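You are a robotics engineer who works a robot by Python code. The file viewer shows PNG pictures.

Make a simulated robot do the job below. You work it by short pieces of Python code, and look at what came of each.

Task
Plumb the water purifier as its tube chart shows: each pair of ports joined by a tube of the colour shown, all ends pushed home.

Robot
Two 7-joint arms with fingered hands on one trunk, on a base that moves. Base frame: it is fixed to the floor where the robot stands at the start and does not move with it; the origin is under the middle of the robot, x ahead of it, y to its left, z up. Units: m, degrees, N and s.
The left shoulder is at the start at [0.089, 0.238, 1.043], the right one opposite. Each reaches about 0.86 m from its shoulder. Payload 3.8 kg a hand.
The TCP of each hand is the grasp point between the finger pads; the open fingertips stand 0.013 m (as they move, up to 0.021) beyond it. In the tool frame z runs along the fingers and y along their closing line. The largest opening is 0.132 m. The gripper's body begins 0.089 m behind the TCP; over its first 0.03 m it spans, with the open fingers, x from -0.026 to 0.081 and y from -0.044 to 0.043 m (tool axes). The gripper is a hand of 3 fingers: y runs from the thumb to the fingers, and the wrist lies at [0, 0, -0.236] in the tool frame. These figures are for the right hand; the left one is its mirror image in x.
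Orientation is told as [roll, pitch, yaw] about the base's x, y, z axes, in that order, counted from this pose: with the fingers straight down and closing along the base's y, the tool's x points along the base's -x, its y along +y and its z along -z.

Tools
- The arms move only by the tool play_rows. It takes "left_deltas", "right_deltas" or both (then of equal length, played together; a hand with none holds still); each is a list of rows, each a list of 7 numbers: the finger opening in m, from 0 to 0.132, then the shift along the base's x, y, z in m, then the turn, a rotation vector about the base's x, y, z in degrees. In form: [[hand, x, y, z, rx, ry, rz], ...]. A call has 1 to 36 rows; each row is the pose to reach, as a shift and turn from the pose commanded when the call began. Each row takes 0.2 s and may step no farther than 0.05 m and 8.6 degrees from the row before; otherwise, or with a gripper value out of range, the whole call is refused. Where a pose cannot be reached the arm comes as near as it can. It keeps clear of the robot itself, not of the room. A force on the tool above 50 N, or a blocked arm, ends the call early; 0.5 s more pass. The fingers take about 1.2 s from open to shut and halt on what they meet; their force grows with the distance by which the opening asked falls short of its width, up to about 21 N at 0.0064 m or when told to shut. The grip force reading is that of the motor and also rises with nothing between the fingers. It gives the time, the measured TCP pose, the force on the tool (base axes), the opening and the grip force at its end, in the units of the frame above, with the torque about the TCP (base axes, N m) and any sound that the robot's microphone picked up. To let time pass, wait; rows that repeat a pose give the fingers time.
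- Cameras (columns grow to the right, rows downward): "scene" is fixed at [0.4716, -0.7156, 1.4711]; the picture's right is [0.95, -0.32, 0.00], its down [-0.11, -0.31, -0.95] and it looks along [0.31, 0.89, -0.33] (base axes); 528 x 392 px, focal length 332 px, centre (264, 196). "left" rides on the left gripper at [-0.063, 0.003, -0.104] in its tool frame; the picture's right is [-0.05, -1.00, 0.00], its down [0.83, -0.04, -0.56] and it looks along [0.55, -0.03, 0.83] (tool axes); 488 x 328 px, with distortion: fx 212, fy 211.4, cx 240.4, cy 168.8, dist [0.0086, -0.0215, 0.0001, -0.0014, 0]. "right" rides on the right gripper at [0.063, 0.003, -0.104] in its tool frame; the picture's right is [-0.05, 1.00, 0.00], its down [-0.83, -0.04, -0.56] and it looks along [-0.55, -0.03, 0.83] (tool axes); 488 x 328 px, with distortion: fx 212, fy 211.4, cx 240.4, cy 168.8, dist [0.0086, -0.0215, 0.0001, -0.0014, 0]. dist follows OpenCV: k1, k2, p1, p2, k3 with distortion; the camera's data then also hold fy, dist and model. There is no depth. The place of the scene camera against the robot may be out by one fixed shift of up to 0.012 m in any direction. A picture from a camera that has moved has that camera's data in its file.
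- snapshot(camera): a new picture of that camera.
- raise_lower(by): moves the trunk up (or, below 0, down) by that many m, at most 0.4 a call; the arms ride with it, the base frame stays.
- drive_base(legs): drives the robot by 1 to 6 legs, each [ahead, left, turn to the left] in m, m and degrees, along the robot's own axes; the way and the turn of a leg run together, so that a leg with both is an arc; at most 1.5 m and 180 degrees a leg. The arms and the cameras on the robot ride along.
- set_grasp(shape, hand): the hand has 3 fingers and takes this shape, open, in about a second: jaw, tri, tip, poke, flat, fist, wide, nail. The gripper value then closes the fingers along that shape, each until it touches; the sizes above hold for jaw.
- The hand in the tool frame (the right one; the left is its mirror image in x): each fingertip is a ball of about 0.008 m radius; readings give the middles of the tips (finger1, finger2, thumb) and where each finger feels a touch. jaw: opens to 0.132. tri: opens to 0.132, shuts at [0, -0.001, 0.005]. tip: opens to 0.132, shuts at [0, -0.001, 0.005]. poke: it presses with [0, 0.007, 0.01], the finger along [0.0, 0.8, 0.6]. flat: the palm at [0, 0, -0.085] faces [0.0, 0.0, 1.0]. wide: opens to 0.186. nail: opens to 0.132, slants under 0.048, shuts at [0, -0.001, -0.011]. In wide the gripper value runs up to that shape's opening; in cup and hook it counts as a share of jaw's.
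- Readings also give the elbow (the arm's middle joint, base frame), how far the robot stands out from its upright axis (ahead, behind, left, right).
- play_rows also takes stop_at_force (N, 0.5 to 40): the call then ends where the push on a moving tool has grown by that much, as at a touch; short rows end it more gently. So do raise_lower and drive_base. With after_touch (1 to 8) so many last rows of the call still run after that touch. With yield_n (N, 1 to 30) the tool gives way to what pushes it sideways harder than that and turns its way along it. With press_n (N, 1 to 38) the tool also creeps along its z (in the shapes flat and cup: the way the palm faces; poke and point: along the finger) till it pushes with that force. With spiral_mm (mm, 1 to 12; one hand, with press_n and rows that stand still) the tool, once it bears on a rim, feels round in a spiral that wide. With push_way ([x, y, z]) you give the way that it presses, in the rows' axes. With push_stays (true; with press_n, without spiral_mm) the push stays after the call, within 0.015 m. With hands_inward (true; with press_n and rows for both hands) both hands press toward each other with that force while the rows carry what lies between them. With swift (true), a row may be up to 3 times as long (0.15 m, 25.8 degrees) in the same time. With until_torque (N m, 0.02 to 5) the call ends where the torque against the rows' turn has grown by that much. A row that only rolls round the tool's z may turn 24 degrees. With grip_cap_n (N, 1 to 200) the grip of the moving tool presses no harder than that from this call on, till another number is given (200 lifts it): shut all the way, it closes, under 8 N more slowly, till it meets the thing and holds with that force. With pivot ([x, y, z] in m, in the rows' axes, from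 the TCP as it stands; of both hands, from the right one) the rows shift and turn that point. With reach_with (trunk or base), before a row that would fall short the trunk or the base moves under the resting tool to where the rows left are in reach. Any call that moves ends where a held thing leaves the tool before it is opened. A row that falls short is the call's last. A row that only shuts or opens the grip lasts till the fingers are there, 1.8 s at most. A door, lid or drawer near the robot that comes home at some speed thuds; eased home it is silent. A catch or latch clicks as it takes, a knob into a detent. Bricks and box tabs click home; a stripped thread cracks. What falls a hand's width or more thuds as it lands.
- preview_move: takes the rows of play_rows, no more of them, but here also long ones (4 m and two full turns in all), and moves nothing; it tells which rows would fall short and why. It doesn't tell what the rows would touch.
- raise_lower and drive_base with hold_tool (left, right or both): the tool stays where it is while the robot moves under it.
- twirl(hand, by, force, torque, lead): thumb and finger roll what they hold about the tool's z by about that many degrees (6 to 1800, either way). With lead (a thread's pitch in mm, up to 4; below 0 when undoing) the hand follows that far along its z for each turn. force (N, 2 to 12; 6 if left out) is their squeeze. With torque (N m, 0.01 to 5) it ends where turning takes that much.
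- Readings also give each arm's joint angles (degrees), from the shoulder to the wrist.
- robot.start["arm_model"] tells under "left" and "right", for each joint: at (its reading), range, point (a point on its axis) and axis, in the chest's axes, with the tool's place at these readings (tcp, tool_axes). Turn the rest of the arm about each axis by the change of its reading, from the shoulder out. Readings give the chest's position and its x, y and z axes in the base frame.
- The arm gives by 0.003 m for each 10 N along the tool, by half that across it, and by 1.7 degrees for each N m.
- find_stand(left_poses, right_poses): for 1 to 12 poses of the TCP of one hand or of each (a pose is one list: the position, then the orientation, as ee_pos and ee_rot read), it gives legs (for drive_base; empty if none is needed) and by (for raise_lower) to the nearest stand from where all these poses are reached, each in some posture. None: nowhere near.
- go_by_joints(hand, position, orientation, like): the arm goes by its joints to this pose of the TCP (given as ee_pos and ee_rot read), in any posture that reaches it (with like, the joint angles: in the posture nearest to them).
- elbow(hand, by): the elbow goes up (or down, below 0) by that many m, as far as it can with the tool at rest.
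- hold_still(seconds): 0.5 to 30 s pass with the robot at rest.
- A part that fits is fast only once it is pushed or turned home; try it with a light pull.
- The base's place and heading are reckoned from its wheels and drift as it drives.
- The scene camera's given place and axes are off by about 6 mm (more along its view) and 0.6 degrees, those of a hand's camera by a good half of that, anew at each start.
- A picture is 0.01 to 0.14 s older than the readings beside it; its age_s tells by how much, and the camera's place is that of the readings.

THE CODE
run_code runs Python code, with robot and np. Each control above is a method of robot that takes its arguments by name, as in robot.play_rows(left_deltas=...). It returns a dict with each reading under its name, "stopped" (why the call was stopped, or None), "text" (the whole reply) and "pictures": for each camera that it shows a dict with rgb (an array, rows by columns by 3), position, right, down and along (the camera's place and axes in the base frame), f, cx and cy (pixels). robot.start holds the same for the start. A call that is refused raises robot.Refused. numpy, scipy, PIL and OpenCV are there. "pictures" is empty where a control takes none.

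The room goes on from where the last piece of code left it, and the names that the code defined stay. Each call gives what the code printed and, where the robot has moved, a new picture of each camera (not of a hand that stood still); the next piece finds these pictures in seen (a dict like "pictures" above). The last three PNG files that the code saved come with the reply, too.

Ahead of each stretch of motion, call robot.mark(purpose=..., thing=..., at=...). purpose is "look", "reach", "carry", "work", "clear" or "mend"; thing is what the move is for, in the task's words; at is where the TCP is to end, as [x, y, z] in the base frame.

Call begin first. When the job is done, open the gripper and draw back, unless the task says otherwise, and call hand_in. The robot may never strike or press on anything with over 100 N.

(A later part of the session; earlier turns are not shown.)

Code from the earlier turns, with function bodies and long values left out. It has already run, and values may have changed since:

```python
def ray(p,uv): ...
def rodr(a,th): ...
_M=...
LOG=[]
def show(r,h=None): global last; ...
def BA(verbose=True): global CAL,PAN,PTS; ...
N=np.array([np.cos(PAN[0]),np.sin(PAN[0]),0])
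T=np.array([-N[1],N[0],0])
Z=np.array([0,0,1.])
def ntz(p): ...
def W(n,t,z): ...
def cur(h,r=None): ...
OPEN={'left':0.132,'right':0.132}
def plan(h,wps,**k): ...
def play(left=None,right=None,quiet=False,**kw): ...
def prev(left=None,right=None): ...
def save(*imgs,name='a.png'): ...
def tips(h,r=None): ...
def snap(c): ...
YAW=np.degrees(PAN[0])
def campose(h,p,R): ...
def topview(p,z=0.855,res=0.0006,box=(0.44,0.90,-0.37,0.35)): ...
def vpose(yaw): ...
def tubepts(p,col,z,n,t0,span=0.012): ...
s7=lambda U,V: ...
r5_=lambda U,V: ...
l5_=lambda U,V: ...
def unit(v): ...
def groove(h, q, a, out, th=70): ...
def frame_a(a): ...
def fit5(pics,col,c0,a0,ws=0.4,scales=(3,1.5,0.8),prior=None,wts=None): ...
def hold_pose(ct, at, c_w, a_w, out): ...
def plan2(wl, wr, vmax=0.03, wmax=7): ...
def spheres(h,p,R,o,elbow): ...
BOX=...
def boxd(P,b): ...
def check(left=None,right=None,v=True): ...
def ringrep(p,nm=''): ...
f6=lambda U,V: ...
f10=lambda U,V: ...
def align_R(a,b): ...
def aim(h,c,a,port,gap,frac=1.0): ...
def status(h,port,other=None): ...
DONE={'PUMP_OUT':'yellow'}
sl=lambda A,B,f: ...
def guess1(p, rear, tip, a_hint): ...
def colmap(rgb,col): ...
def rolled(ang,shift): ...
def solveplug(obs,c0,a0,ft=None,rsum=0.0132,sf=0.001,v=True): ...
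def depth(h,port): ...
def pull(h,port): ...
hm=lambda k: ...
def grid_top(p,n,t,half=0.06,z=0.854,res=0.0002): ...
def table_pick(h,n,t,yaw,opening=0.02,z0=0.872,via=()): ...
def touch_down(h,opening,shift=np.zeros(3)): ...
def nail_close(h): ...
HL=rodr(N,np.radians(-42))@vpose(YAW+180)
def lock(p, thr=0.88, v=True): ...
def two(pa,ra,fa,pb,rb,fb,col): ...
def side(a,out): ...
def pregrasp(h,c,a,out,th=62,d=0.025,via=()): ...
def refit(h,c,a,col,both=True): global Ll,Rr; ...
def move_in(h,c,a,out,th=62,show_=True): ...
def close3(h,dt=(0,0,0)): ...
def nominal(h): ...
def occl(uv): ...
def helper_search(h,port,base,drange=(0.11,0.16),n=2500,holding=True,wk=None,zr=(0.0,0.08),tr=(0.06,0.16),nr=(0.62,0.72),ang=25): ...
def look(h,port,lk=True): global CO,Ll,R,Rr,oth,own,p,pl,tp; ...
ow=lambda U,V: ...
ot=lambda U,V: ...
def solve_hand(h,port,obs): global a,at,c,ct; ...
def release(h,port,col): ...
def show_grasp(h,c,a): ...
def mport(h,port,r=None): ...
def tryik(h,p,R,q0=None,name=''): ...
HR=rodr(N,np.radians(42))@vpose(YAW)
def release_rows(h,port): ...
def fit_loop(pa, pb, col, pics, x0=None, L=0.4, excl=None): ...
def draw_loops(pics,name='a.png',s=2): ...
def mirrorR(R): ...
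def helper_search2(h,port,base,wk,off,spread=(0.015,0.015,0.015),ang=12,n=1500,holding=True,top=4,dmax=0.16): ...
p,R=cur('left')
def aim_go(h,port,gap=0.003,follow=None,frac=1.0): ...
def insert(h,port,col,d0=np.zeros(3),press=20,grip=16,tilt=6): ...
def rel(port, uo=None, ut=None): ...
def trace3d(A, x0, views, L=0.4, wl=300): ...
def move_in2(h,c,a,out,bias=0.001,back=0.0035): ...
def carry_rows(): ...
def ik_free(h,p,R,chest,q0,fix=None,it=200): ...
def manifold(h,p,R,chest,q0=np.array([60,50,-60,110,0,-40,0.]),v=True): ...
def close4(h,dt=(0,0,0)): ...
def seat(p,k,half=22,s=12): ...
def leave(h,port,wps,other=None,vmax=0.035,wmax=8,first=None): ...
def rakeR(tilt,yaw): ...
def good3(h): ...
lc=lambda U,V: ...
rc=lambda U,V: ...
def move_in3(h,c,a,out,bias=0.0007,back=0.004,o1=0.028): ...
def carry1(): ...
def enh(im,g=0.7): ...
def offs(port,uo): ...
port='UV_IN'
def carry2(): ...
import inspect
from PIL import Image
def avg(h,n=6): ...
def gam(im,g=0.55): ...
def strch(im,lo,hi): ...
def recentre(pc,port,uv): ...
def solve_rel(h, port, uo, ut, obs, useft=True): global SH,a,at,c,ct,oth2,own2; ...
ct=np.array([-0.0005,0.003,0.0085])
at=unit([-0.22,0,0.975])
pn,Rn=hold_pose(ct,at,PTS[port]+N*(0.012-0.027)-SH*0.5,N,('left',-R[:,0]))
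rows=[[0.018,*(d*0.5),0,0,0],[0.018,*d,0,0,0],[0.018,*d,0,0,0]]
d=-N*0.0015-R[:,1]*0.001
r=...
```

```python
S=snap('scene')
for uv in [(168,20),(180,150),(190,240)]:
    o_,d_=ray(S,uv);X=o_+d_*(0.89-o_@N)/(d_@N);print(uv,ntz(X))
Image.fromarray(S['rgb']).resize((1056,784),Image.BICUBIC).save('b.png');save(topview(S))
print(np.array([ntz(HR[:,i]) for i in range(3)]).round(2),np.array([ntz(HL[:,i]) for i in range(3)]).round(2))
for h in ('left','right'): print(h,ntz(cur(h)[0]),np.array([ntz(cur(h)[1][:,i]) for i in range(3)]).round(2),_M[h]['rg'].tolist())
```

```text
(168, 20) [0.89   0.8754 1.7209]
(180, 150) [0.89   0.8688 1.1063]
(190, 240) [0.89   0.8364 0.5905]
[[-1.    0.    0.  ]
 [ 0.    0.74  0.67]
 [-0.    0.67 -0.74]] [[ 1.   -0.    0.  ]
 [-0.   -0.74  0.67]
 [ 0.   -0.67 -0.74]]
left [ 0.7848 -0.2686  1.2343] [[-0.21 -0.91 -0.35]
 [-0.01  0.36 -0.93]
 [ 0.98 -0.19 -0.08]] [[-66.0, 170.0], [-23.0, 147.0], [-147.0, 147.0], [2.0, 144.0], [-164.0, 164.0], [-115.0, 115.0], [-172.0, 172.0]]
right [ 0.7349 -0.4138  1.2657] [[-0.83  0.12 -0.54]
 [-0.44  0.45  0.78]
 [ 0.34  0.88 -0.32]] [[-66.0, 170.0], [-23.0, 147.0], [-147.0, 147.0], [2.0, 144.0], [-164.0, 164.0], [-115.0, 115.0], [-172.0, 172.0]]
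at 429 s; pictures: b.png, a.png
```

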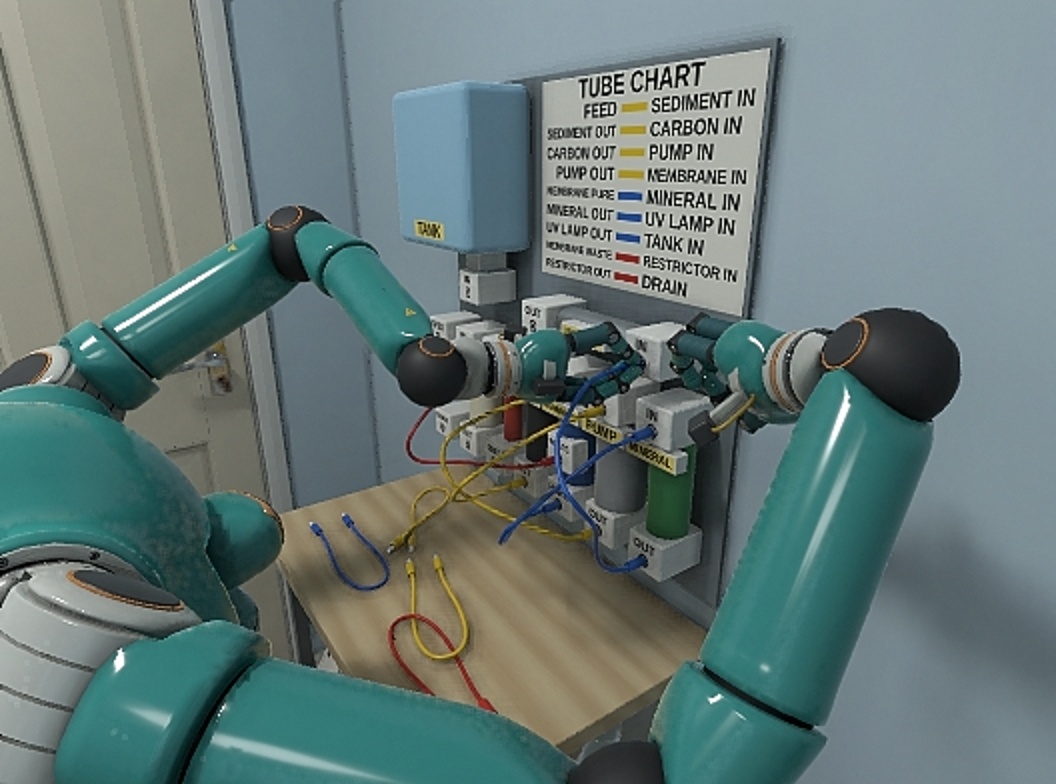

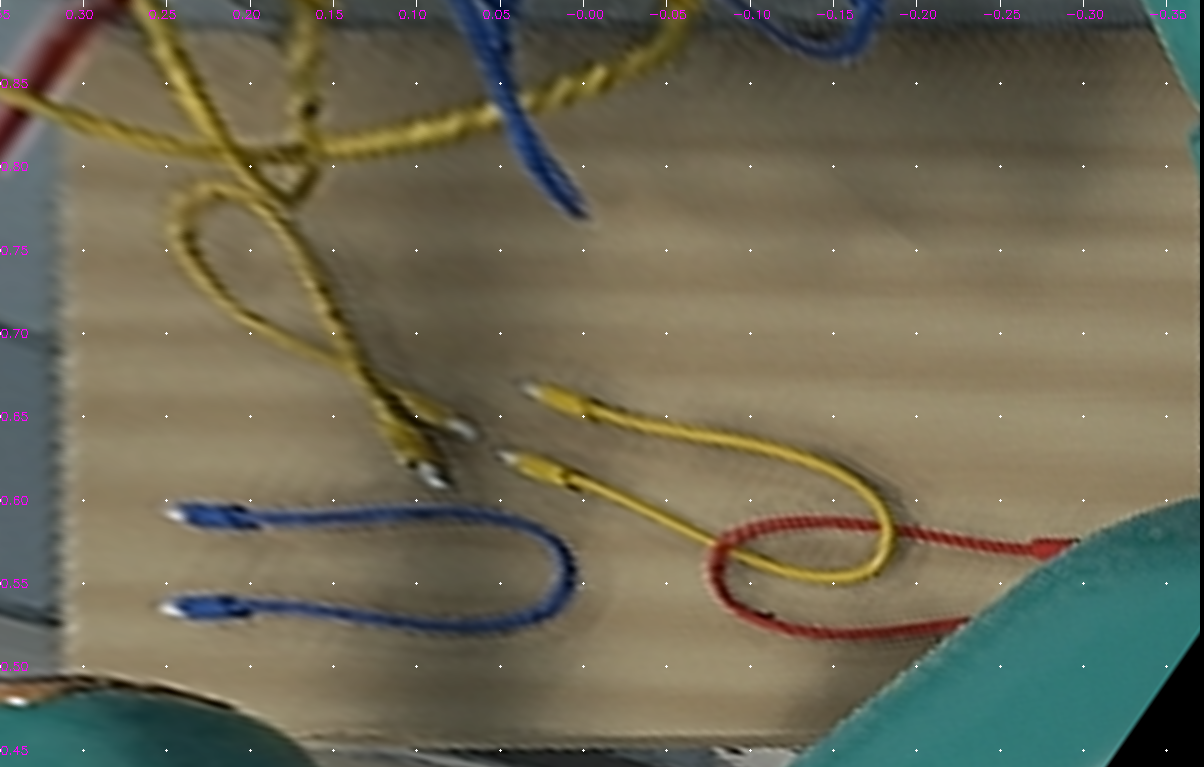

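```python
print(len(LOG));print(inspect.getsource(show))
for i,r_ in list(enumerate(LOG))[-75:-8]:
    s='%d t%.0f'%(i,r_['clock'] if 'clock' in r_ else 0)
    for h in ('left','right'):
        p_,R_=cur(h,r_);s+=' | %s %s x%s z%s q%s w%.3f'%(h[0],ntz(p_).round(3).tolist(),ntz(R_[:,0]).round(2).tolist(),ntz(R_[:,2]).round(2).tolist(),np.array(r_[h+'_joint angles']).round().astype(int).tolist(),r_[h+'_gripper_width'])
    if i>0 and max(np.linalg.norm(cur(h,r_)[0]-cur(h,LOG[i-1])[0]) for h in ('left','right'))>0.012: print(s.replace(', ',','))
```

```text
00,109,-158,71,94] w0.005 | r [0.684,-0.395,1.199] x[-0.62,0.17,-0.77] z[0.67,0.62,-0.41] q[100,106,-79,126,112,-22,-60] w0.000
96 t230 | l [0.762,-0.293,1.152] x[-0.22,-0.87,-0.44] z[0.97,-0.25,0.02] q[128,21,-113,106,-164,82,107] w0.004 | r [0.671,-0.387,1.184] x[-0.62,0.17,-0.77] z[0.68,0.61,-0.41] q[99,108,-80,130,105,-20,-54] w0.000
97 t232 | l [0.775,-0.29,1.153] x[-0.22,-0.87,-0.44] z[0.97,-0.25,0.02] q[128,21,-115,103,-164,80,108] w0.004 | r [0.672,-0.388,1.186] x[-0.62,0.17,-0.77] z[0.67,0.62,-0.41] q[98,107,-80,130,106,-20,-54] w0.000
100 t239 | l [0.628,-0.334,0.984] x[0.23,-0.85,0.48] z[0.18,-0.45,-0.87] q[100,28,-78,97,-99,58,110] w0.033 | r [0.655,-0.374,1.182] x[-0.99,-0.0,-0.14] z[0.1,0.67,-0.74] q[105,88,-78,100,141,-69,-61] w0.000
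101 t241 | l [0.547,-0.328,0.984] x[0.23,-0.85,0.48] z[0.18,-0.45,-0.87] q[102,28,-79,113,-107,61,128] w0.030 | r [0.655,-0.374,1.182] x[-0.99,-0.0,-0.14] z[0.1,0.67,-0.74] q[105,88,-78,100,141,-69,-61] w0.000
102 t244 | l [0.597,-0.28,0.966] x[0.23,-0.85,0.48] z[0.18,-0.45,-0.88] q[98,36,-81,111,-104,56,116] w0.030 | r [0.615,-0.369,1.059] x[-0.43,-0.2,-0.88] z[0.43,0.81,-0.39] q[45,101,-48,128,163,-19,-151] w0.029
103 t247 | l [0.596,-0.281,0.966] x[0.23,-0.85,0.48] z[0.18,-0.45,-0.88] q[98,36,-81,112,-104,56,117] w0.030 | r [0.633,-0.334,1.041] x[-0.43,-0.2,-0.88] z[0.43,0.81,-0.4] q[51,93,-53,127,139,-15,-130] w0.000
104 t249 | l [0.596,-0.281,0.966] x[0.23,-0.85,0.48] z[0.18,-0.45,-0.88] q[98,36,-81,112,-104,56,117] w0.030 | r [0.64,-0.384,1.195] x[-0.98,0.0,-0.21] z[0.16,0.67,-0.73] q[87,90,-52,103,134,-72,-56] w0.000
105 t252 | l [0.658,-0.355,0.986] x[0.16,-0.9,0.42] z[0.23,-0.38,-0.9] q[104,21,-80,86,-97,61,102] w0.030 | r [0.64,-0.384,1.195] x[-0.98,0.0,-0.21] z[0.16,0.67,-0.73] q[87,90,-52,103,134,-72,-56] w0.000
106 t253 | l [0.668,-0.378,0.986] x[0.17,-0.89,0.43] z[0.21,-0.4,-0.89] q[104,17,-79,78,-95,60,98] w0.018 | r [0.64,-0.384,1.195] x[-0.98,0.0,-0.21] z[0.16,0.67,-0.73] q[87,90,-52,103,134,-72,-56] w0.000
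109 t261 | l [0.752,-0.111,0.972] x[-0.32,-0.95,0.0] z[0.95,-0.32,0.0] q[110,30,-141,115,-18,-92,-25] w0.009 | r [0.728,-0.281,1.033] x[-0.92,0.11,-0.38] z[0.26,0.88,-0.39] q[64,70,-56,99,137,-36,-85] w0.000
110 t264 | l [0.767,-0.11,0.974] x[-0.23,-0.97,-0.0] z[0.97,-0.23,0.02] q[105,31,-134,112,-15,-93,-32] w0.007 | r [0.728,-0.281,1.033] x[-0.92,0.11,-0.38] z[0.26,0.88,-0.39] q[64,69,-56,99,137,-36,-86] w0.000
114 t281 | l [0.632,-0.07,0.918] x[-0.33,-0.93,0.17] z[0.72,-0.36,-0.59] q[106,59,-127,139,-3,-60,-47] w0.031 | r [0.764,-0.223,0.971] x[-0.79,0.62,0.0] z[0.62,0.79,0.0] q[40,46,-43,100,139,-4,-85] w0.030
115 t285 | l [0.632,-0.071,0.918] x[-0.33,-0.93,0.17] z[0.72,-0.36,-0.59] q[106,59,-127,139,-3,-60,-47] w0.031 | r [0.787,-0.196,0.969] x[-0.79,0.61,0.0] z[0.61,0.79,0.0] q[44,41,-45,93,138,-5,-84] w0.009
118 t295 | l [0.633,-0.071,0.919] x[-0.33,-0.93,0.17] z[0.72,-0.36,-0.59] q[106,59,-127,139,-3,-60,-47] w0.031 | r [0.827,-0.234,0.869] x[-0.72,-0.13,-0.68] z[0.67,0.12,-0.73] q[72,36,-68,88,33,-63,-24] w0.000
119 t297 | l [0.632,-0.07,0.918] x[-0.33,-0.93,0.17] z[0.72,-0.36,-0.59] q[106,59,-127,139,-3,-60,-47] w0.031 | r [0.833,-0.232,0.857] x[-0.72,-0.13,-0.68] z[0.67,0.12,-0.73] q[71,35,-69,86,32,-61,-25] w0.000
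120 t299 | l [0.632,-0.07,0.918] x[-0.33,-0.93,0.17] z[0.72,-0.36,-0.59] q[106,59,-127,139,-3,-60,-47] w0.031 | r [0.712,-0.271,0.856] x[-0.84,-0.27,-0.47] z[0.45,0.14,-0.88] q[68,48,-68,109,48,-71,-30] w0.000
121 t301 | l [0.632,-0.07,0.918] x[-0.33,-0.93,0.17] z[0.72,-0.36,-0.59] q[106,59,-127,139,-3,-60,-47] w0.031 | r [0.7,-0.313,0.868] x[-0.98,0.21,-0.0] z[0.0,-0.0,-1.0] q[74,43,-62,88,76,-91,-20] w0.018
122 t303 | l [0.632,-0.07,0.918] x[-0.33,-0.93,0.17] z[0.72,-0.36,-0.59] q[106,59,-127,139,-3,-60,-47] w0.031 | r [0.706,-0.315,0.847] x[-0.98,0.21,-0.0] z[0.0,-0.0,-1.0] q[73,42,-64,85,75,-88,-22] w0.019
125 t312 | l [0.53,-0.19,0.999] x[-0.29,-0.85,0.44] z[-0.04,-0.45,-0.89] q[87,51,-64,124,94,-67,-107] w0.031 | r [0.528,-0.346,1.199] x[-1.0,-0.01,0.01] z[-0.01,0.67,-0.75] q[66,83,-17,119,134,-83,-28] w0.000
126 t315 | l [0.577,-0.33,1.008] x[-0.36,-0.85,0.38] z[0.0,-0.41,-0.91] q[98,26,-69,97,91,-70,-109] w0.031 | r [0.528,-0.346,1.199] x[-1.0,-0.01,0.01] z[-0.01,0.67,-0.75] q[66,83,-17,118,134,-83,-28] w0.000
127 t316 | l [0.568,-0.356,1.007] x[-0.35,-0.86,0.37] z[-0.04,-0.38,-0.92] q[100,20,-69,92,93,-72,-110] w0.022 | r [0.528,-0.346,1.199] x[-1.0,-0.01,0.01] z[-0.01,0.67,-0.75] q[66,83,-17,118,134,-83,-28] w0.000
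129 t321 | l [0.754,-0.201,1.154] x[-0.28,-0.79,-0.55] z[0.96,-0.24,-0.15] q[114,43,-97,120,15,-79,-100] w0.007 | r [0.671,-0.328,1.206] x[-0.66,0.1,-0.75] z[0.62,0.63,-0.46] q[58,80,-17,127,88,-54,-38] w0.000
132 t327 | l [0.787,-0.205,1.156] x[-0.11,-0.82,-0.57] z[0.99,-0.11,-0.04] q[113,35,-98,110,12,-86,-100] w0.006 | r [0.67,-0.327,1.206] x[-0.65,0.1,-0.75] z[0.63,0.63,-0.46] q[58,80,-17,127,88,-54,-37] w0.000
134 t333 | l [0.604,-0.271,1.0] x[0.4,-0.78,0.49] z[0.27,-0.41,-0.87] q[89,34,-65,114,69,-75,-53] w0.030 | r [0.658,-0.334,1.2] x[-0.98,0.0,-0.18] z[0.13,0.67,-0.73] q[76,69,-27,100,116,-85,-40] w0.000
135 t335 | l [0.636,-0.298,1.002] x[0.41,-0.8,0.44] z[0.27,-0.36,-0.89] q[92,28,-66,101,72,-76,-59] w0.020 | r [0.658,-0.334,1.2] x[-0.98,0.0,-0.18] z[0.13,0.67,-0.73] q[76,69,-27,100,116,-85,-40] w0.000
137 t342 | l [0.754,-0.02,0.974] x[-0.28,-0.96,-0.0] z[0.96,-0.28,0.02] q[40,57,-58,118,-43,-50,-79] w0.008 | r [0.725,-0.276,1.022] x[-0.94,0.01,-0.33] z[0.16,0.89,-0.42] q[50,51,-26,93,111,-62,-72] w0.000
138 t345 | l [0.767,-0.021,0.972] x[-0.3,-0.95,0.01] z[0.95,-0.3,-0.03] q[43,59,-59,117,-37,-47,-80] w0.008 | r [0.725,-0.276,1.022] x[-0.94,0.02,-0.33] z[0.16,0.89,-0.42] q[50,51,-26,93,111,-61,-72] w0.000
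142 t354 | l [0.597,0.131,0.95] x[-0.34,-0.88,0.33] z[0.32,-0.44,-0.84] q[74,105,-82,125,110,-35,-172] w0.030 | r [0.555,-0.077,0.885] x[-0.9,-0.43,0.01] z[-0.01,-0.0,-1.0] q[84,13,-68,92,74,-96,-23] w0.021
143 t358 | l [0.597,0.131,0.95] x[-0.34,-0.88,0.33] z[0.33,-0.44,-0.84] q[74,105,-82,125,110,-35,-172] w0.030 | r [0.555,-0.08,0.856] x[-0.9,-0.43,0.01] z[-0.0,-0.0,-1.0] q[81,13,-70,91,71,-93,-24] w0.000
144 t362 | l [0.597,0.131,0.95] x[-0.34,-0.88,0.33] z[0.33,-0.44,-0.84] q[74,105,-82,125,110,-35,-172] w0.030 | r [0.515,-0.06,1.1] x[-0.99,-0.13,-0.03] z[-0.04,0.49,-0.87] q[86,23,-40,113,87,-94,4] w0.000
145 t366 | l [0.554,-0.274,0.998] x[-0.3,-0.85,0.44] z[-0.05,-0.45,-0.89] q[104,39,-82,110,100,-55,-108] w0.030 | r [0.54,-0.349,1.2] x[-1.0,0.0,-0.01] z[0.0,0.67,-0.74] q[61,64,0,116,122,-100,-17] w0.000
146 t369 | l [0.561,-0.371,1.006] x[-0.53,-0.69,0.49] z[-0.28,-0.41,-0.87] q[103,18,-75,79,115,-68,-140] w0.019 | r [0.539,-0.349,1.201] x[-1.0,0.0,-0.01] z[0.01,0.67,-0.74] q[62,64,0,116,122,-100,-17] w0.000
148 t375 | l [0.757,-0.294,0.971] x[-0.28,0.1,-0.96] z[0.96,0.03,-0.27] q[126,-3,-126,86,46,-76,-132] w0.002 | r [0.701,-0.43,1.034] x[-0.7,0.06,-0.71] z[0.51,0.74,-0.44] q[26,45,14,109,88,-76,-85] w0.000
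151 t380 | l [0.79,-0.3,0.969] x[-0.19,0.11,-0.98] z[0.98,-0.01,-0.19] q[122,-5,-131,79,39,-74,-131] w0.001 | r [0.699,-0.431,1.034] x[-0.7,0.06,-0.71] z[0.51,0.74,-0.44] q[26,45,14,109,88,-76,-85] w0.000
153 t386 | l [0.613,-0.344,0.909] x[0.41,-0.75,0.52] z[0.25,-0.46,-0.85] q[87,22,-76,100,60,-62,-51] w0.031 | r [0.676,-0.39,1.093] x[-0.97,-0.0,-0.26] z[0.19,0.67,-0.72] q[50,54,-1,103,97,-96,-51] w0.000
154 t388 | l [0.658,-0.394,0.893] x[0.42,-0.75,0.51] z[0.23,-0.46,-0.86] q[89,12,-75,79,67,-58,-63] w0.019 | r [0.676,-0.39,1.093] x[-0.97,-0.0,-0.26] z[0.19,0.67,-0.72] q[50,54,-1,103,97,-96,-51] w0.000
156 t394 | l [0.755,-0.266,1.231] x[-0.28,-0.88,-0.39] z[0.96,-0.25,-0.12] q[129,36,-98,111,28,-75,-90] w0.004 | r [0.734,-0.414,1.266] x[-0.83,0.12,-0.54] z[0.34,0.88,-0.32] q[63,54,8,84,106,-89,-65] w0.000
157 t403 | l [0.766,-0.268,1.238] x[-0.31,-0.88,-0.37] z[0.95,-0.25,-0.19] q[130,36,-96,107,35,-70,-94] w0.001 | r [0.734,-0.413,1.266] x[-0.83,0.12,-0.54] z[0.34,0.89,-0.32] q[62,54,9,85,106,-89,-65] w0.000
at 429 s; pictures: none, as the robot has not moved
```

```python
VL=vpose(YAW+180)
def rakeL(tilt,yaw): return rodr(Z,np.radians(yaw))@rodr(T,np.radians(-tilt))@VL
MIR=np.eye(3)-2*np.outer(T,T)
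def mirR(R_): return MIR@R_@np.diag([-1.,1,1])
def Rfrom(x,z):
    z=unit(W(*z));x=W(*x);x=unit(x-z*(x@z));return np.c_[x,np.cross(z,x),z]
RW=mirR(Rfrom((-0.3,-0.85,0.44),(-0.05,-0.45,-0.89)));print(np.array([ntz(RW[:,i]) for i in range(3)]).round(2))
print(np.array([ntz(mirR(HR)[:,i]) for i in range(3)]).round(2))
pL,RL=cur('left');pR,RR=cur('right');Rk=rakeL(25,0)
wl=[(W(0.70,-0.17,1.265),sl(RL,Rk,0.2),0.02),(W(0.67,0.0,1.23),sl(RL,Rk,0.6),0.01),(W(0.64,0.16,1.12),sl(RL,Rk,0.92),0.01),(W(0.64,0.19,1.04),Rk,0.01)]
pw=W(0.50,-0.22,1.05)
wr=[(pR+W(-0.02,-0.02,0),RR,0),(W(0.64,-0.45,1.25),sl(RR,RW,0.15),0),(W(0.53,-0.42,1.2),sl(RR,RW,0.45),0),(W(0.50,-0.32,1.12),sl(RR,RW,0.8),0),(pw,RW,0)]
rows=leave('left',port,wl,wr,vmax=0.04,wmax=8);check(**rows);r=prev(**rows)
```

```text
[[ 0.3  -0.84 -0.44]
 [-0.95 -0.29 -0.09]
 [-0.05  0.45 -0.89]]
[[ 1.    0.   -0.  ]
 [ 0.   -0.74  0.67]
 [ 0.   -0.67 -0.74]]
sleeve in tool [-0.0006  0.006   0.0054]
left end q [ 93. 103. -79. 125.  87. -64. -44.] ok True min|j6| 64.0 {'low': (0.016, 'kn', 0)} {'low': (0.003, 'tip', 0)}
right end q [  62.   35.  -21.  132.   92. -109. -103.] ok True min|j6| 89.0 {} {}
rows 22 hand-hand (0.108, 'kn', 'tip', 0) TCP dist max/end 0.49 0.433
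22 rows: every row is in reach
left fingertips at the last pose, as now bent (base frame): [[0.556, 0.342, 1.028], [0.573, 0.356, 1.042], [0.559, 0.364, 1.037]]
right fingertips at the last pose, as now bent (base frame): [[0.547, -0.09, 1.055], [0.533, -0.073, 1.066], [0.547, -0.077, 1.062]]
at 431 s; pictures: scene
```

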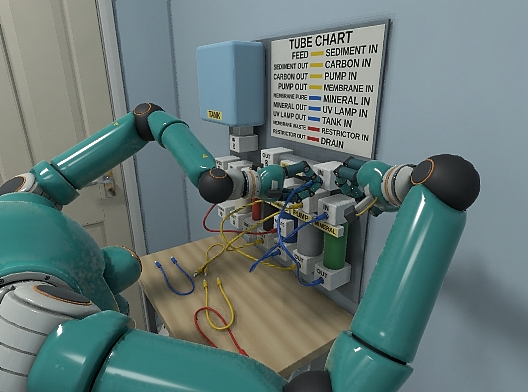

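```python
wr=[(pR+W(-0.02,-0.02,0),RR,0),(W(0.67,-0.45,1.255),sl(RR,RW,0.12),0),(W(0.58,-0.44,1.21),sl(RR,RW,0.35),0),(W(0.53,-0.39,1.15),sl(RR,RW,0.6),0),(W(0.51,-0.33,1.10),sl(RR,RW,0.78),0)]
rows=leave('left',port,wl,wr,vmax=0.04,wmax=8);check(**rows);r=prev(**rows)
if 'every row' in r['text']:
    robot.mark(purpose='clear',thing='blue tube at UV LAMP IN',at=wl[-1][0].tolist())
    r=play(**rows)
    r=robot.set_grasp(shape='nail',hand='left');show(r,'left');OPEN['left']=0.132
    Ll=snap('left');save(topview(Ll))
```

```text
sleeve in tool [-0.0006  0.006   0.0054]
left end q [ 93. 103. -79. 125.  87. -64. -44.] ok True min|j6| 64.0 {'low': (0.016, 'kn', 0)} {'low': (0.003, 'tip', 0)}
right end q [  49.   47.    5.  129.  110. -110. -100.] ok True min|j6| 89.0 {} {}
rows 21 hand-hand (0.108, 'kn', 'tip', 0) TCP dist max/end 0.551 0.539
21 rows: every row is in reach
left fingertips at the last pose, as now bent (base frame): [[0.556, 0.342, 1.028], [0.573, 0.356, 1.042], [0.559, 0.364, 1.037]]
right fingertips at the last pose, as now bent (base frame): [[0.583, -0.195, 1.102], [0.577, -0.177, 1.117], [0.588, -0.184, 1.11]]
stopped: None t 437.6
left pos [0.561, 0.3561, 1.0393] rot [-0.1, 25.4, -164.5] F [-0.3, -0.2, -0.4] M [-0.04, 0.02, -0.01] w 0.0105 gf 0.2 q [91.5, 103.9, -78.1, 125.8, 86.6, -64.2, -43.5]
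right pos [0.5797, -0.1779, 1.1009] rot [4.4, -38.5, 104.5] F [-0.4, -0.7, 0.1] M [-0.01, -0.02, 0.01] w 0.0 gf 7.1 q [48.7, 60.4, -1.9, 128.8, 115.0, -96.4, -105.8]
left joints allow a turn about the tool's z of: [120.0, -210.0]
right joints allow a turn about the tool's z of: [300.0, -70.0]
stops so far: 1, the hardest at 51 N
stopped: None t 438.6
left pos [0.5609, 0.3561, 1.0394] rot [-0.2, 25.4, -164.5] F [0.3, 0.6, 0.4] M [0.0, 0.02, 0.0] w 0.1315 gf 0.2 q [91.6, 103.9, -78.1, 125.9, 86.6, -64.3, -43.4]
at 439 s; pictures: scene, right, left, a.png
```

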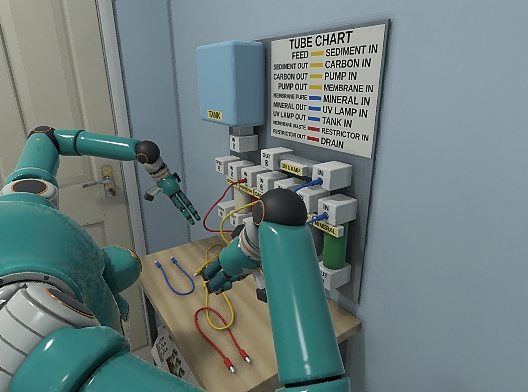

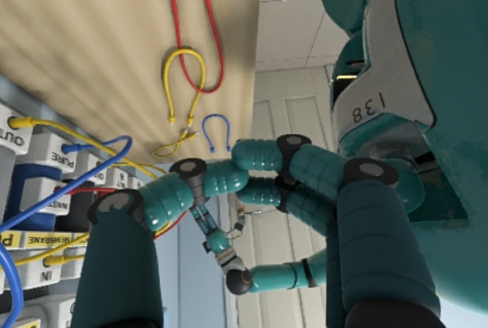

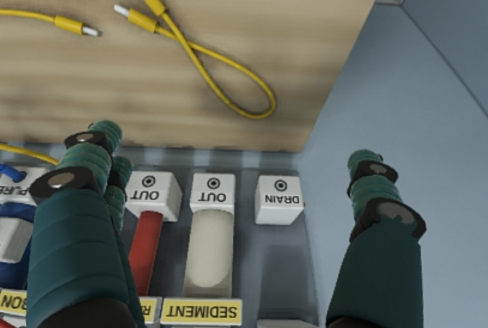

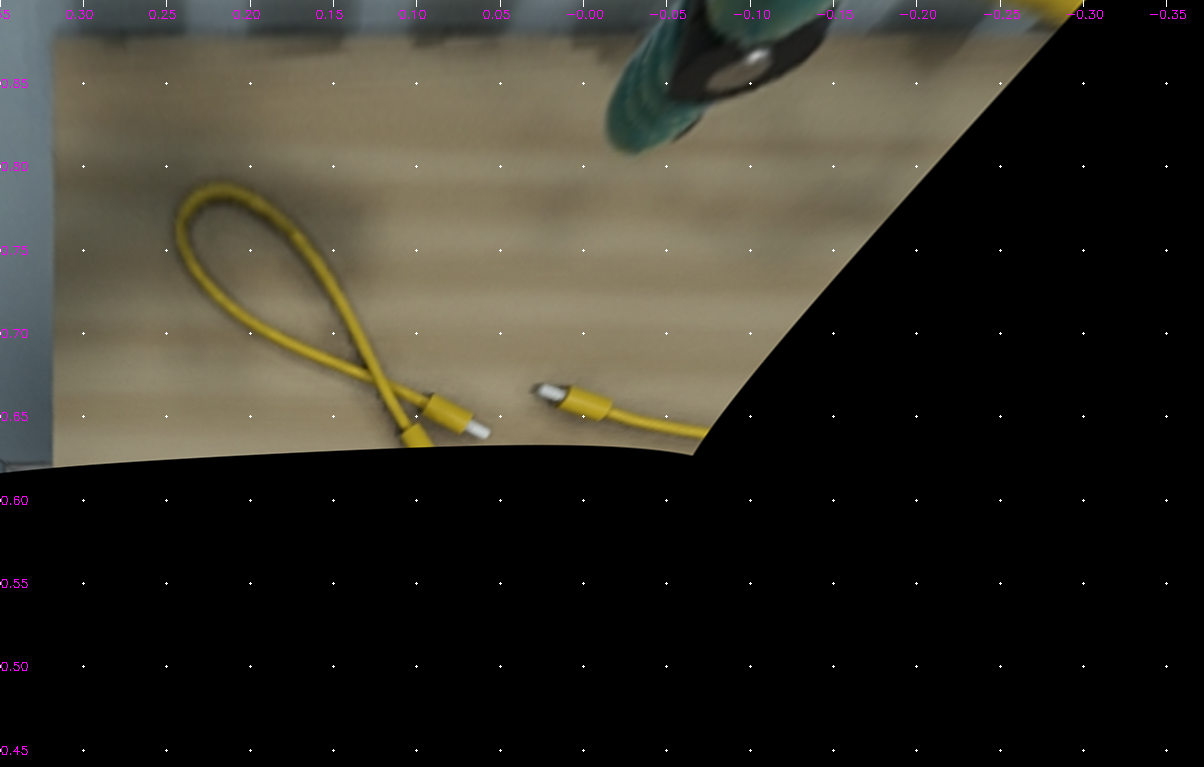

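```python
THING='yellow tube'
Rp=rakeL(4,27);P1=W(0.743,0.2335,0.872)
pL,RL=cur('left')
rows=plan('left',[(W(0.695,0.215,0.94),sl(RL,Rp,0.7),0.03),(P1,Rp,0.018)],vmax=0.03,wmax=7);check(left=rows);r=prev(left=rows)
if 'every row' in r['text']:
    robot.mark(purpose='reach',thing='yellow tube under the ports',at=(P1-Z*0.02).tolist())
    r=play(left=rows);Ll=snap('left');print([ntz(t) for t in tips('left')]);save(grid_top(Ll,0.745,0.23))
```

```text
left end q [ 82.  70. -86.  75.  96. -69. -41.] ok True min|j6| 65.0 {'table': (0.021, 'kn', 7), 'low': (0.027, 'wrist', 7)} {'table': (0.008, 'tip', 7)}
rows 8 hand-hand (0.434, 'kn', 'tip', 0) TCP dist max/end 0.651 0.651
8 rows: every row is in reach
left fingertips at the last pose, as now bent (base frame): [[0.693, 0.366, 0.865], [0.71, 0.383, 0.866], [0.6, 0.483, 0.867]]
stopped: None t 442.9
left pos [0.6525, 0.428, 0.8719] rot [0.1, 3.7, -137.2] F [0.3, -0.2, -1.1] M [0.02, 0.02, 0.03] w 0.0256 gf 0.1 q [83.5, 70.9, -86.9, 75.2, 96.6, -68.9, -41.5]
left joints allow a turn about the tool's z of: [130.0, -210.0]
stops so far: 1, the hardest at 51 N
[array([0.7417, 0.2121, 0.8824]), array([0.7621, 0.2222, 0.8835]), array([0.732 , 0.2565, 0.8837])]
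at 443 s; pictures: scene, left, a.png
```

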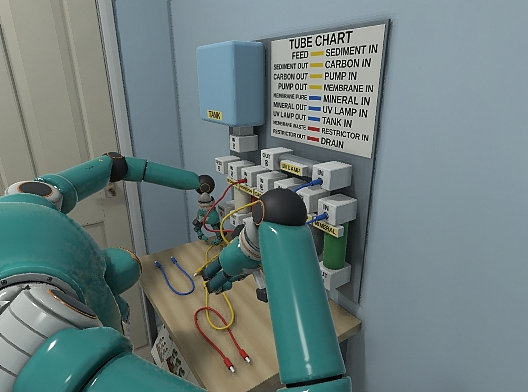

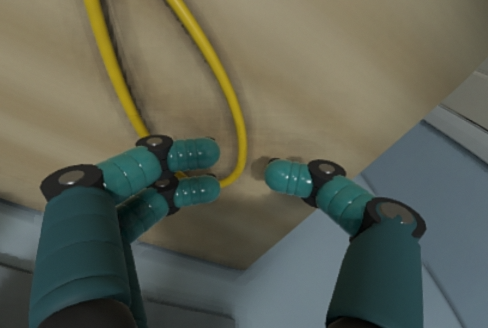

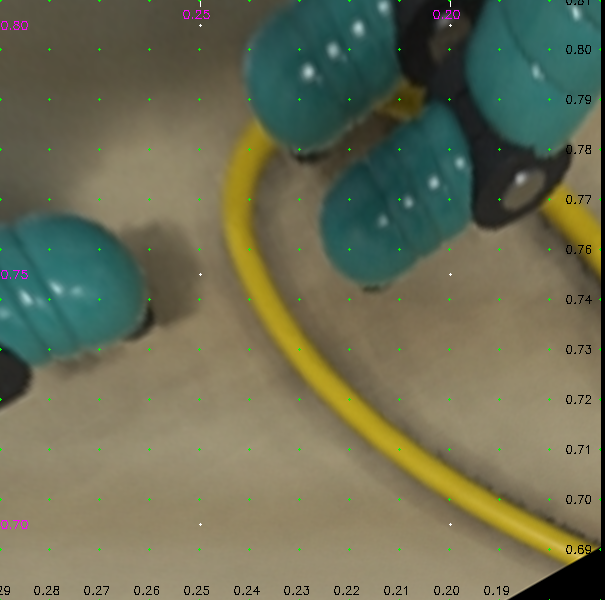

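```python
r=touch_down('left',0.018,T*0.002-N*0.001);nail_close('left')
Ll=snap('left');save(Ll['rgb'])
pL,RL=cur('left');Rq=rakeL(0,72)
rows=plan('left',[(pL+W(-0.004,0,0.014),RL,0),(W(0.66,0.235,0.868),sl(RL,Rq,0.55),0),(W(0.595,0.245,0.868),sl(RL,Rq,0.95),0),(W(0.585,0.268,0.864),Rq,0)],vmax=0.022,wmax=6);check(left=rows);r=prev(left=rows)
```

```text
stopped: stopped in row 7 (left hand): the force on the tool changed by as much as was asked; the commanded pose now lies on the row's line, as far along as the tool got t 447.2
left pos [0.6495, 0.4293, 0.8473] rot [0.1, 3.8, -137.2] F [-0.2, 0.1, 0.8] M [-0.01, -0.02, 0.01] w 0.0176 gf 0.1 q [81.0, 69.7, -86.7, 74.3, 95.5, -66.7, -41.6]
left_touch: [[-0.0162, 0.0114, -0.0034], -, -]
left joints allow a turn about the tool's z of: [130.0, -210.0]
stops so far: 1, the hardest at 51 N
stopped in row 7 (left hand): the force on the tool changed by as much as was asked; the commanded pose now lies on the row's line, as far along as the tool got
[array([0.7383, 0.2153, 0.8577]), array([0.7592, 0.2262, 0.8593]), array([0.7328, 0.2514, 0.859 ])]
stopped: None t 448.9
left pos [0.6495, 0.4288, 0.8487] rot [-0.1, 3.7, -136.8] F [0.1, 0.0, 2.3] M [0.01, -0.01, -0.01] w 0.0002 gf 6.3 q [81.1, 69.4, -86.7, 73.9, 95.5, -67.0, -41.3]
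left_mean force: [0.26, -1.38, 2.02]
left_touch: [[-0.0113, 0.0067, -0.0019], -, -]
right_mean force: [0.2, -0.34, -0.32]
left joints allow a turn about the tool's z of: [130.0, -210.0]
stops so far: 1, the hardest at 51 N
[[-0.0123, 0.0066, -0.0096], [0.0118, 0.0047, -0.0093], [-0.0001, -0.0097, -0.0109]]
left end q [ 77.  95. -90. 107.  95. -62.   9.] ok True min|j6| 62.0 {'table': (0.005, 'kn', 0), 'low': (0.032, 'wrist', 0)} {'table': (-0.008, 'tip', 0)}
rows 10 hand-hand (0.477, 'cam', 'tip', 6) TCP dist max/end 0.656 0.647
10 rows: every row is in reach
left fingertips at the last pose, as now bent (base frame): [[0.496, 0.406, 0.873], [0.495, 0.43, 0.873], [0.479, 0.419, 0.874]]
at 449 s; pictures: scene, left, a.png
```

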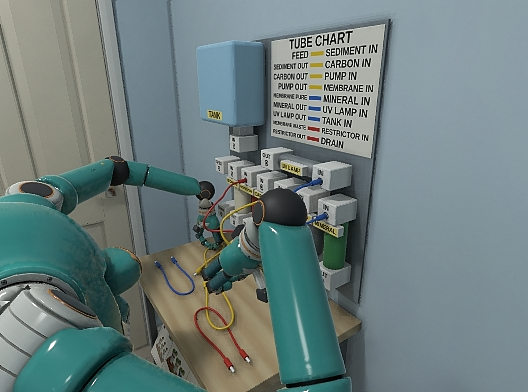

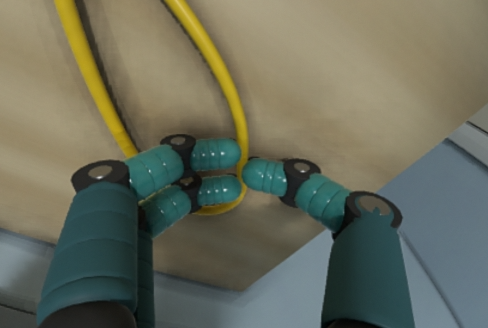

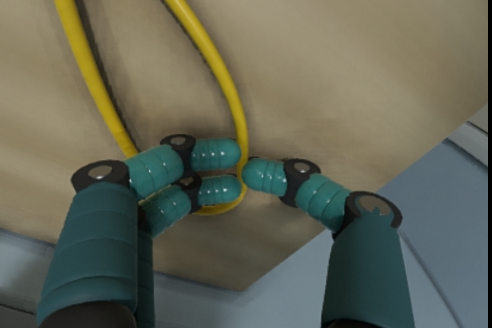

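```python
robot.mark(purpose='carry',thing='yellow tube, out from under the ports',at=W(0.585,0.268,0.864).tolist())
r=play(left=[[0,0,0,0.002,0,0,0]]+rows);print(r['left_fingertips']);Ll=snap('left');S=snap('scene');save(topview(S,box=(0.44,0.80,-0.1,0.35)),topview(Ll,box=(0.44,0.80,-0.1,0.35)))
```

```text
stopped: None t 452.0
left pos [0.4895, 0.4177, 0.8633] rot [0.0, -0.2, -92.5] F [-0.3, -0.1, -0.6] M [-0.03, 0.0, -0.02] w 0.0002 gf 5.8 q [74.5, 95.5, -86.8, 107.1, 94.6, -62.6, 8.8]
left joints allow a turn about the tool's z of: [180.0, -160.0]
stops so far: 1, the hardest at 51 N
[[-0.0123, 0.0066, -0.0096], [0.0118, 0.0047, -0.0093], [-0.0001, -0.0097, -0.0109]]
at 452 s; pictures: scene, left, a.png
```

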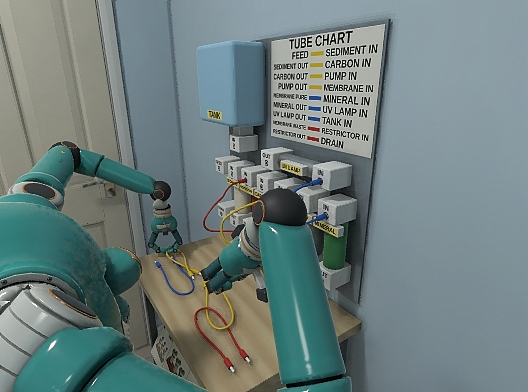

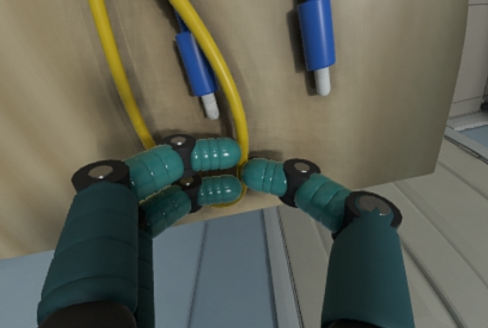

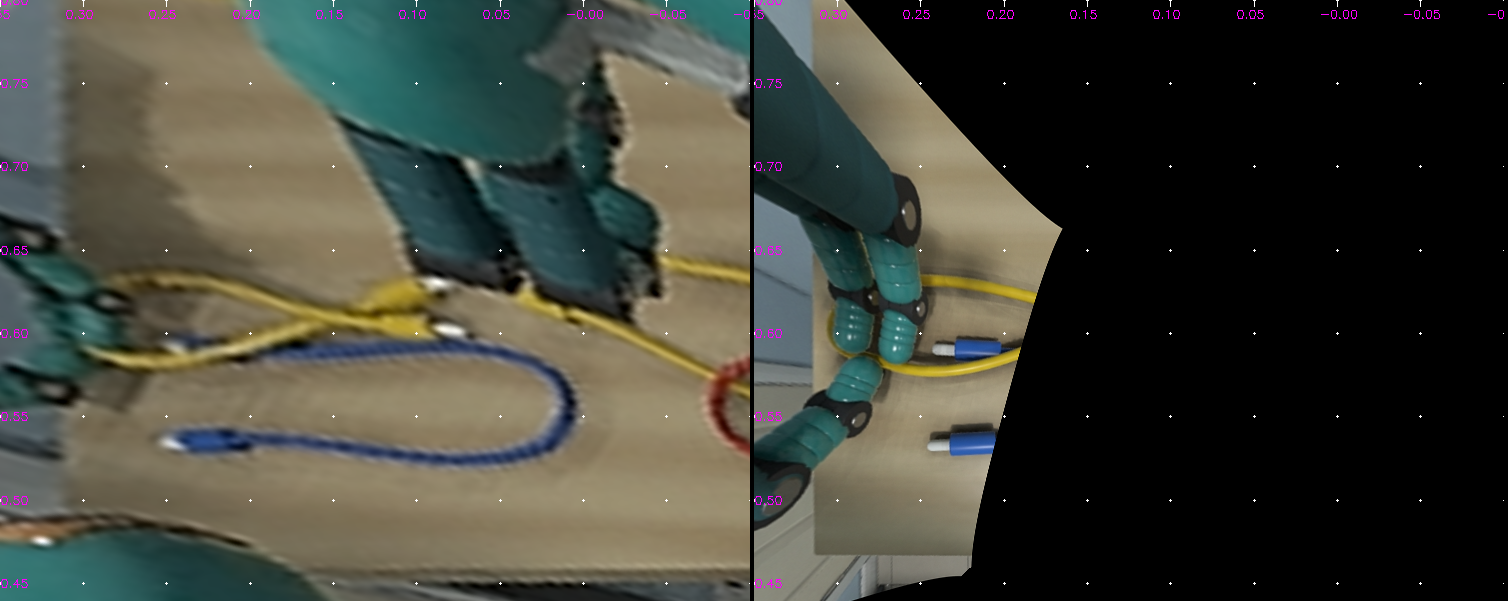

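```python
pL,RL=cur('left');Rp=rakeL(0,25);P1=W(0.548,-0.082,0.885)
r0=[[0,*W(0,-0.004,-0.005),0,0,0],[0.012,*W(0,-0.008,-0.009),0,0,0],[0.022,*W(0,-0.008,-0.009),0,0,0],[0.022,*W(0,-0.008,-0.003),0,0,0]]
OPEN['left']=0.022
rows=r0+plan('left',[(pL+W(0,-0.012,0.03),RL,0.022),(W(0.55,0.15,0.93),sl(RL,Rp,0.4),0.02),(W(0.535,-0.03,0.92),sl(RL,Rp,0.9),0.018),(P1,Rp,0.016)],vmax=0.04,wmax=7);OPEN['left']=0
check(left=rows);r=prev(left=rows)
if 'every row' in r['text']:
    robot.mark(purpose='clear',thing='yellow tube',at=(pL+W(0,-0.012,0.03)).tolist());r=play(left=rows[:5]) if False else None
    THING='red tube';robot.mark(purpose='reach',thing='red tube',at=(P1-Z*0.03).tolist())
    r=play(left=rows);Ll=snap('left');Rr=snap('right');print([ntz(t) for t in tips('left')]);save(grid_top(Ll,0.55,-0.09),grid_top(Rr,0.55,-0.09))
```

```text
left end q [ 90.  51. -83. 123.  83. -78.  26.] ok True min|j6| 62.0 {'table': (0.004, 'kn', 2)} {'table': (-0.009, 'tip', 2)}
rows 15 hand-hand (0.184, 'wrist', 'tip', 14) TCP dist max/end 0.645 0.33
15 rows: every row is in reach
left fingertips at the last pose, as now bent (base frame): [[0.545, 0.058, 0.894], [0.562, 0.075, 0.894], [0.543, 0.079, 0.895]]
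stopped: None t 458.4
left pos [0.5489, 0.0711, 0.8863] rot [-0.6, 0.2, -139.0] F [-0.8, -0.3, -0.7] M [-0.02, 0.0, 0.0] w 0.0167 gf 0.0 q [91.2, 50.9, -85.1, 122.6, 83.8, -77.5, 26.5]
left joints allow a turn about the tool's z of: [200.0, -150.0]
stops so far: 1, the hardest at 51 N
[array([ 0.5433, -0.101 ,  0.8975]), array([ 0.5649, -0.0911,  0.8977]), array([ 0.5396, -0.0662,  0.8984])]
at 459 s; pictures: scene, left, a.png
```

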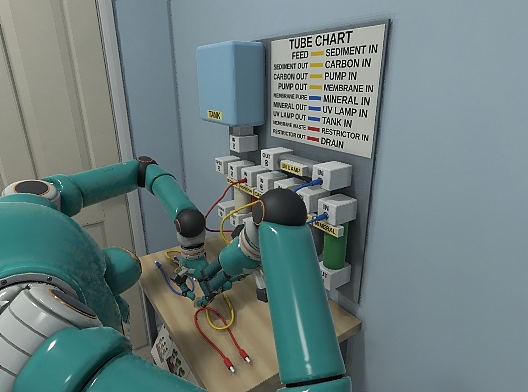

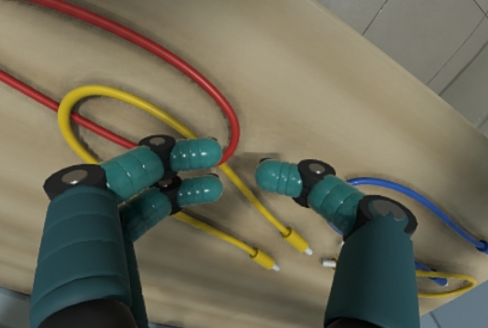

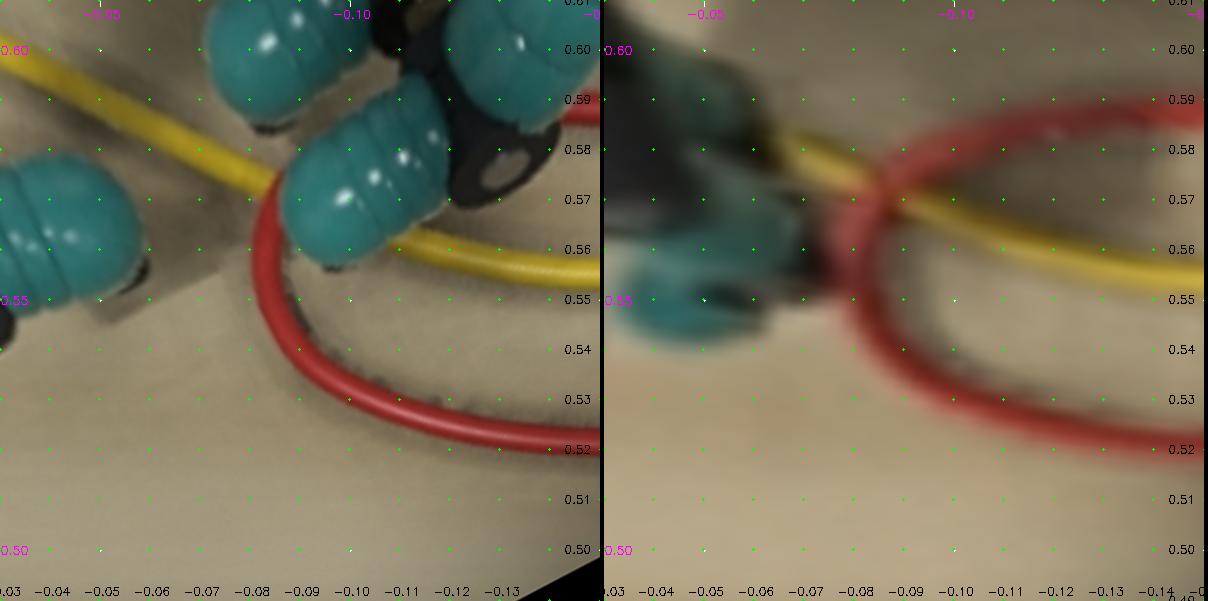

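```python
pL,RL=cur('left');Rp=rakeL(0,57);P1=W(0.5335,-0.098,0.866)
rows=plan('left',[(P1+Z*0.006,sl(RL,Rp,0.9),0.016),(P1,Rp,0.016)],vmax=0.012,wmax=8);check(left=rows);r=prev(left=rows)
if 'every row' in r['text']:
    r=play(left=rows);Ll=snap('left');print([ntz(t) for t in tips('left')]);save(grid_top(Ll,0.54,-0.10,z=0.856))
```

```text
left end q [ 89.  47. -85. 123.  80. -78.  62.] ok True min|j6| 78.0 {'table': (0.016, 'kn', 5)} {'table': (0.003, 'tip', 5)}
rows 6 hand-hand (0.16, 'cam', 'tip', 5) TCP dist max/end 0.331 0.331
6 rows: every row is in reach
left fingertips at the last pose, as now bent (base frame): [[0.552, 0.036, 0.875], [0.559, 0.059, 0.875], [0.524, 0.057, 0.876]]
stopped: None t 462.3
left pos [0.5399, 0.0516, 0.865] rot [0.4, 0.2, -107.1] F [0.4, 0.7, -0.5] M [0.0, -0.03, -0.02] w 0.0167 gf 0.1 q [88.4, 47.3, -85.5, 123.1, 79.3, -77.4, 62.5]
left joints allow a turn about the tool's z of: [230.0, -110.0]
stops so far: 1, the hardest at 51 N
[array([ 0.54  , -0.1165,  0.8765]), array([ 0.5531, -0.0966,  0.8767]), array([ 0.5185, -0.0888,  0.8768])]
at 462 s; pictures: scene, left, a.png
```

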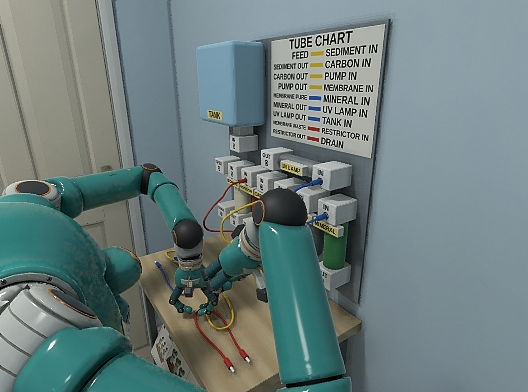

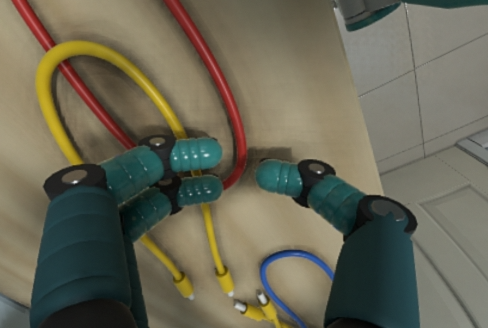

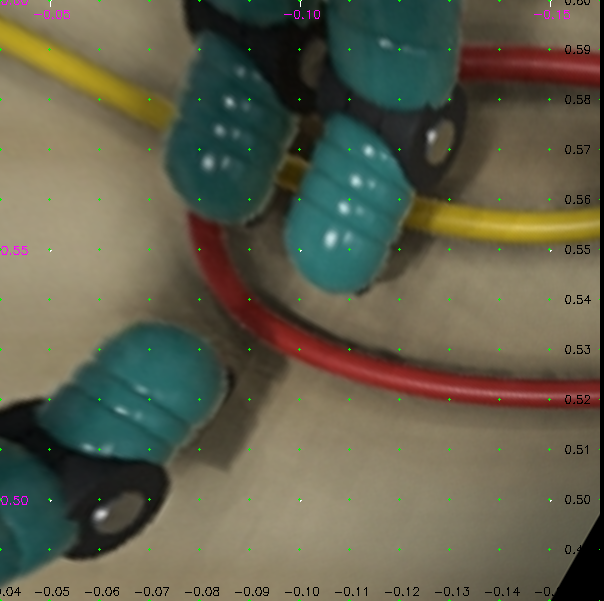

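```python
r=touch_down('left',0.016,T*0.0015-N*0.001);nail_close('left')
pL,RL=cur('left')
rows=plan('left',[(pL+W(0,0.002,0.025),RL,0),(W(0.535,-0.04,0.95),sl(RL,HL,0.25),0),(W(0.53,-0.005,1.08),sl(RL,HL,0.65),0),(W(0.53,-0.005,1.2),HL,0)],vmax=0.022,wmax=6);check(left=rows);r=prev(left=rows)
if 'every row' in r['text']:
    robot.mark(purpose='carry',thing='red tube',at=W(0.53,-0.005,1.2).tolist())
    r=play(left=[[0,0,0,0.002,0,0,0]]+rows);print(r['left_fingertips']);Rr=snap('right');save(Rr['rgb'])
```

```text
stopped: stopped in row 5 (left hand): the force on the tool changed by as much as was asked; the commanded pose now lies on the row's line, as far along as the tool got t 466.1
left pos [0.539, 0.0534, 0.8485] rot [0.5, 0.4, -107.2] F [-1.0, -0.2, 0.6] M [-0.03, -0.03, -0.01] w 0.0167 gf 0.0 q [86.7, 46.7, -86.7, 122.5, 76.8, -76.5, 62.4]
left joints allow a turn about the tool's z of: [230.0, -110.0]
stops so far: 1, the hardest at 51 N
stopped in row 5 (left hand): the force on the tool changed by as much as was asked; the commanded pose now lies on the row's line, as far along as the tool got
[array([ 0.5396, -0.1145,  0.86  ]), array([ 0.5527, -0.0947,  0.8602]), array([ 0.5181, -0.0868,  0.8602])]
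stopped: None t 467.5
left pos [0.5396, 0.0523, 0.8491] rot [0.6, 0.3, -107.2] F [0.7, 0.3, 3.3] M [-0.01, -0.06, 0.01] w 0.0012 gf 6.1 q [86.7, 46.8, -86.6, 122.6, 76.8, -76.5, 62.4]
left_mean force: [1.33, -0.18, 3.4]
right_mean force: [0.01, 0.13, -0.09]
left joints allow a turn about the tool's z of: [230.0, -110.0]
stops so far: 1, the hardest at 51 N
[[-0.0116, 0.0069, -0.01], [0.0123, 0.0098, -0.0102], [0.0, -0.0113, -0.0114]]
left end q [ 94.  98. -54. 120. 145. -72. -41.] ok True min|j6| 63.0 {'table': (0.011, 'kn', 0)} {'table': (-0.003, 'tip', 0)}
rows 18 hand-hand (0.163, 'cam', 'tip', 1) TCP dist max/end 0.34 0.34
18 rows: every row is in reach
left fingertips at the last pose, as now bent (base frame): [[0.499, 0.139, 1.211], [0.522, 0.143, 1.213], [0.506, 0.156, 1.199]]
stopped: None t 472.0
left pos [0.5105, 0.1405, 1.2004] rot [41.8, -0.4, -164.3] F [0.0, 0.1, -0.3] M [-0.01, -0.03, 0.01] w 0.0 gf 6.1 q [94.5, 98.3, -53.8, 120.0, 145.4, -72.3, -41.2]
left joints allow a turn about the tool's z of: [160.0, -220.0]
stops so far: 1, the hardest at 51 N
[[-0.0116, 0.0058, -0.0111], [0.0128, 0.0095, -0.0116], [-0.0002, -0.0083, -0.0119]]
at 472 s; pictures: scene, left, a.png
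```

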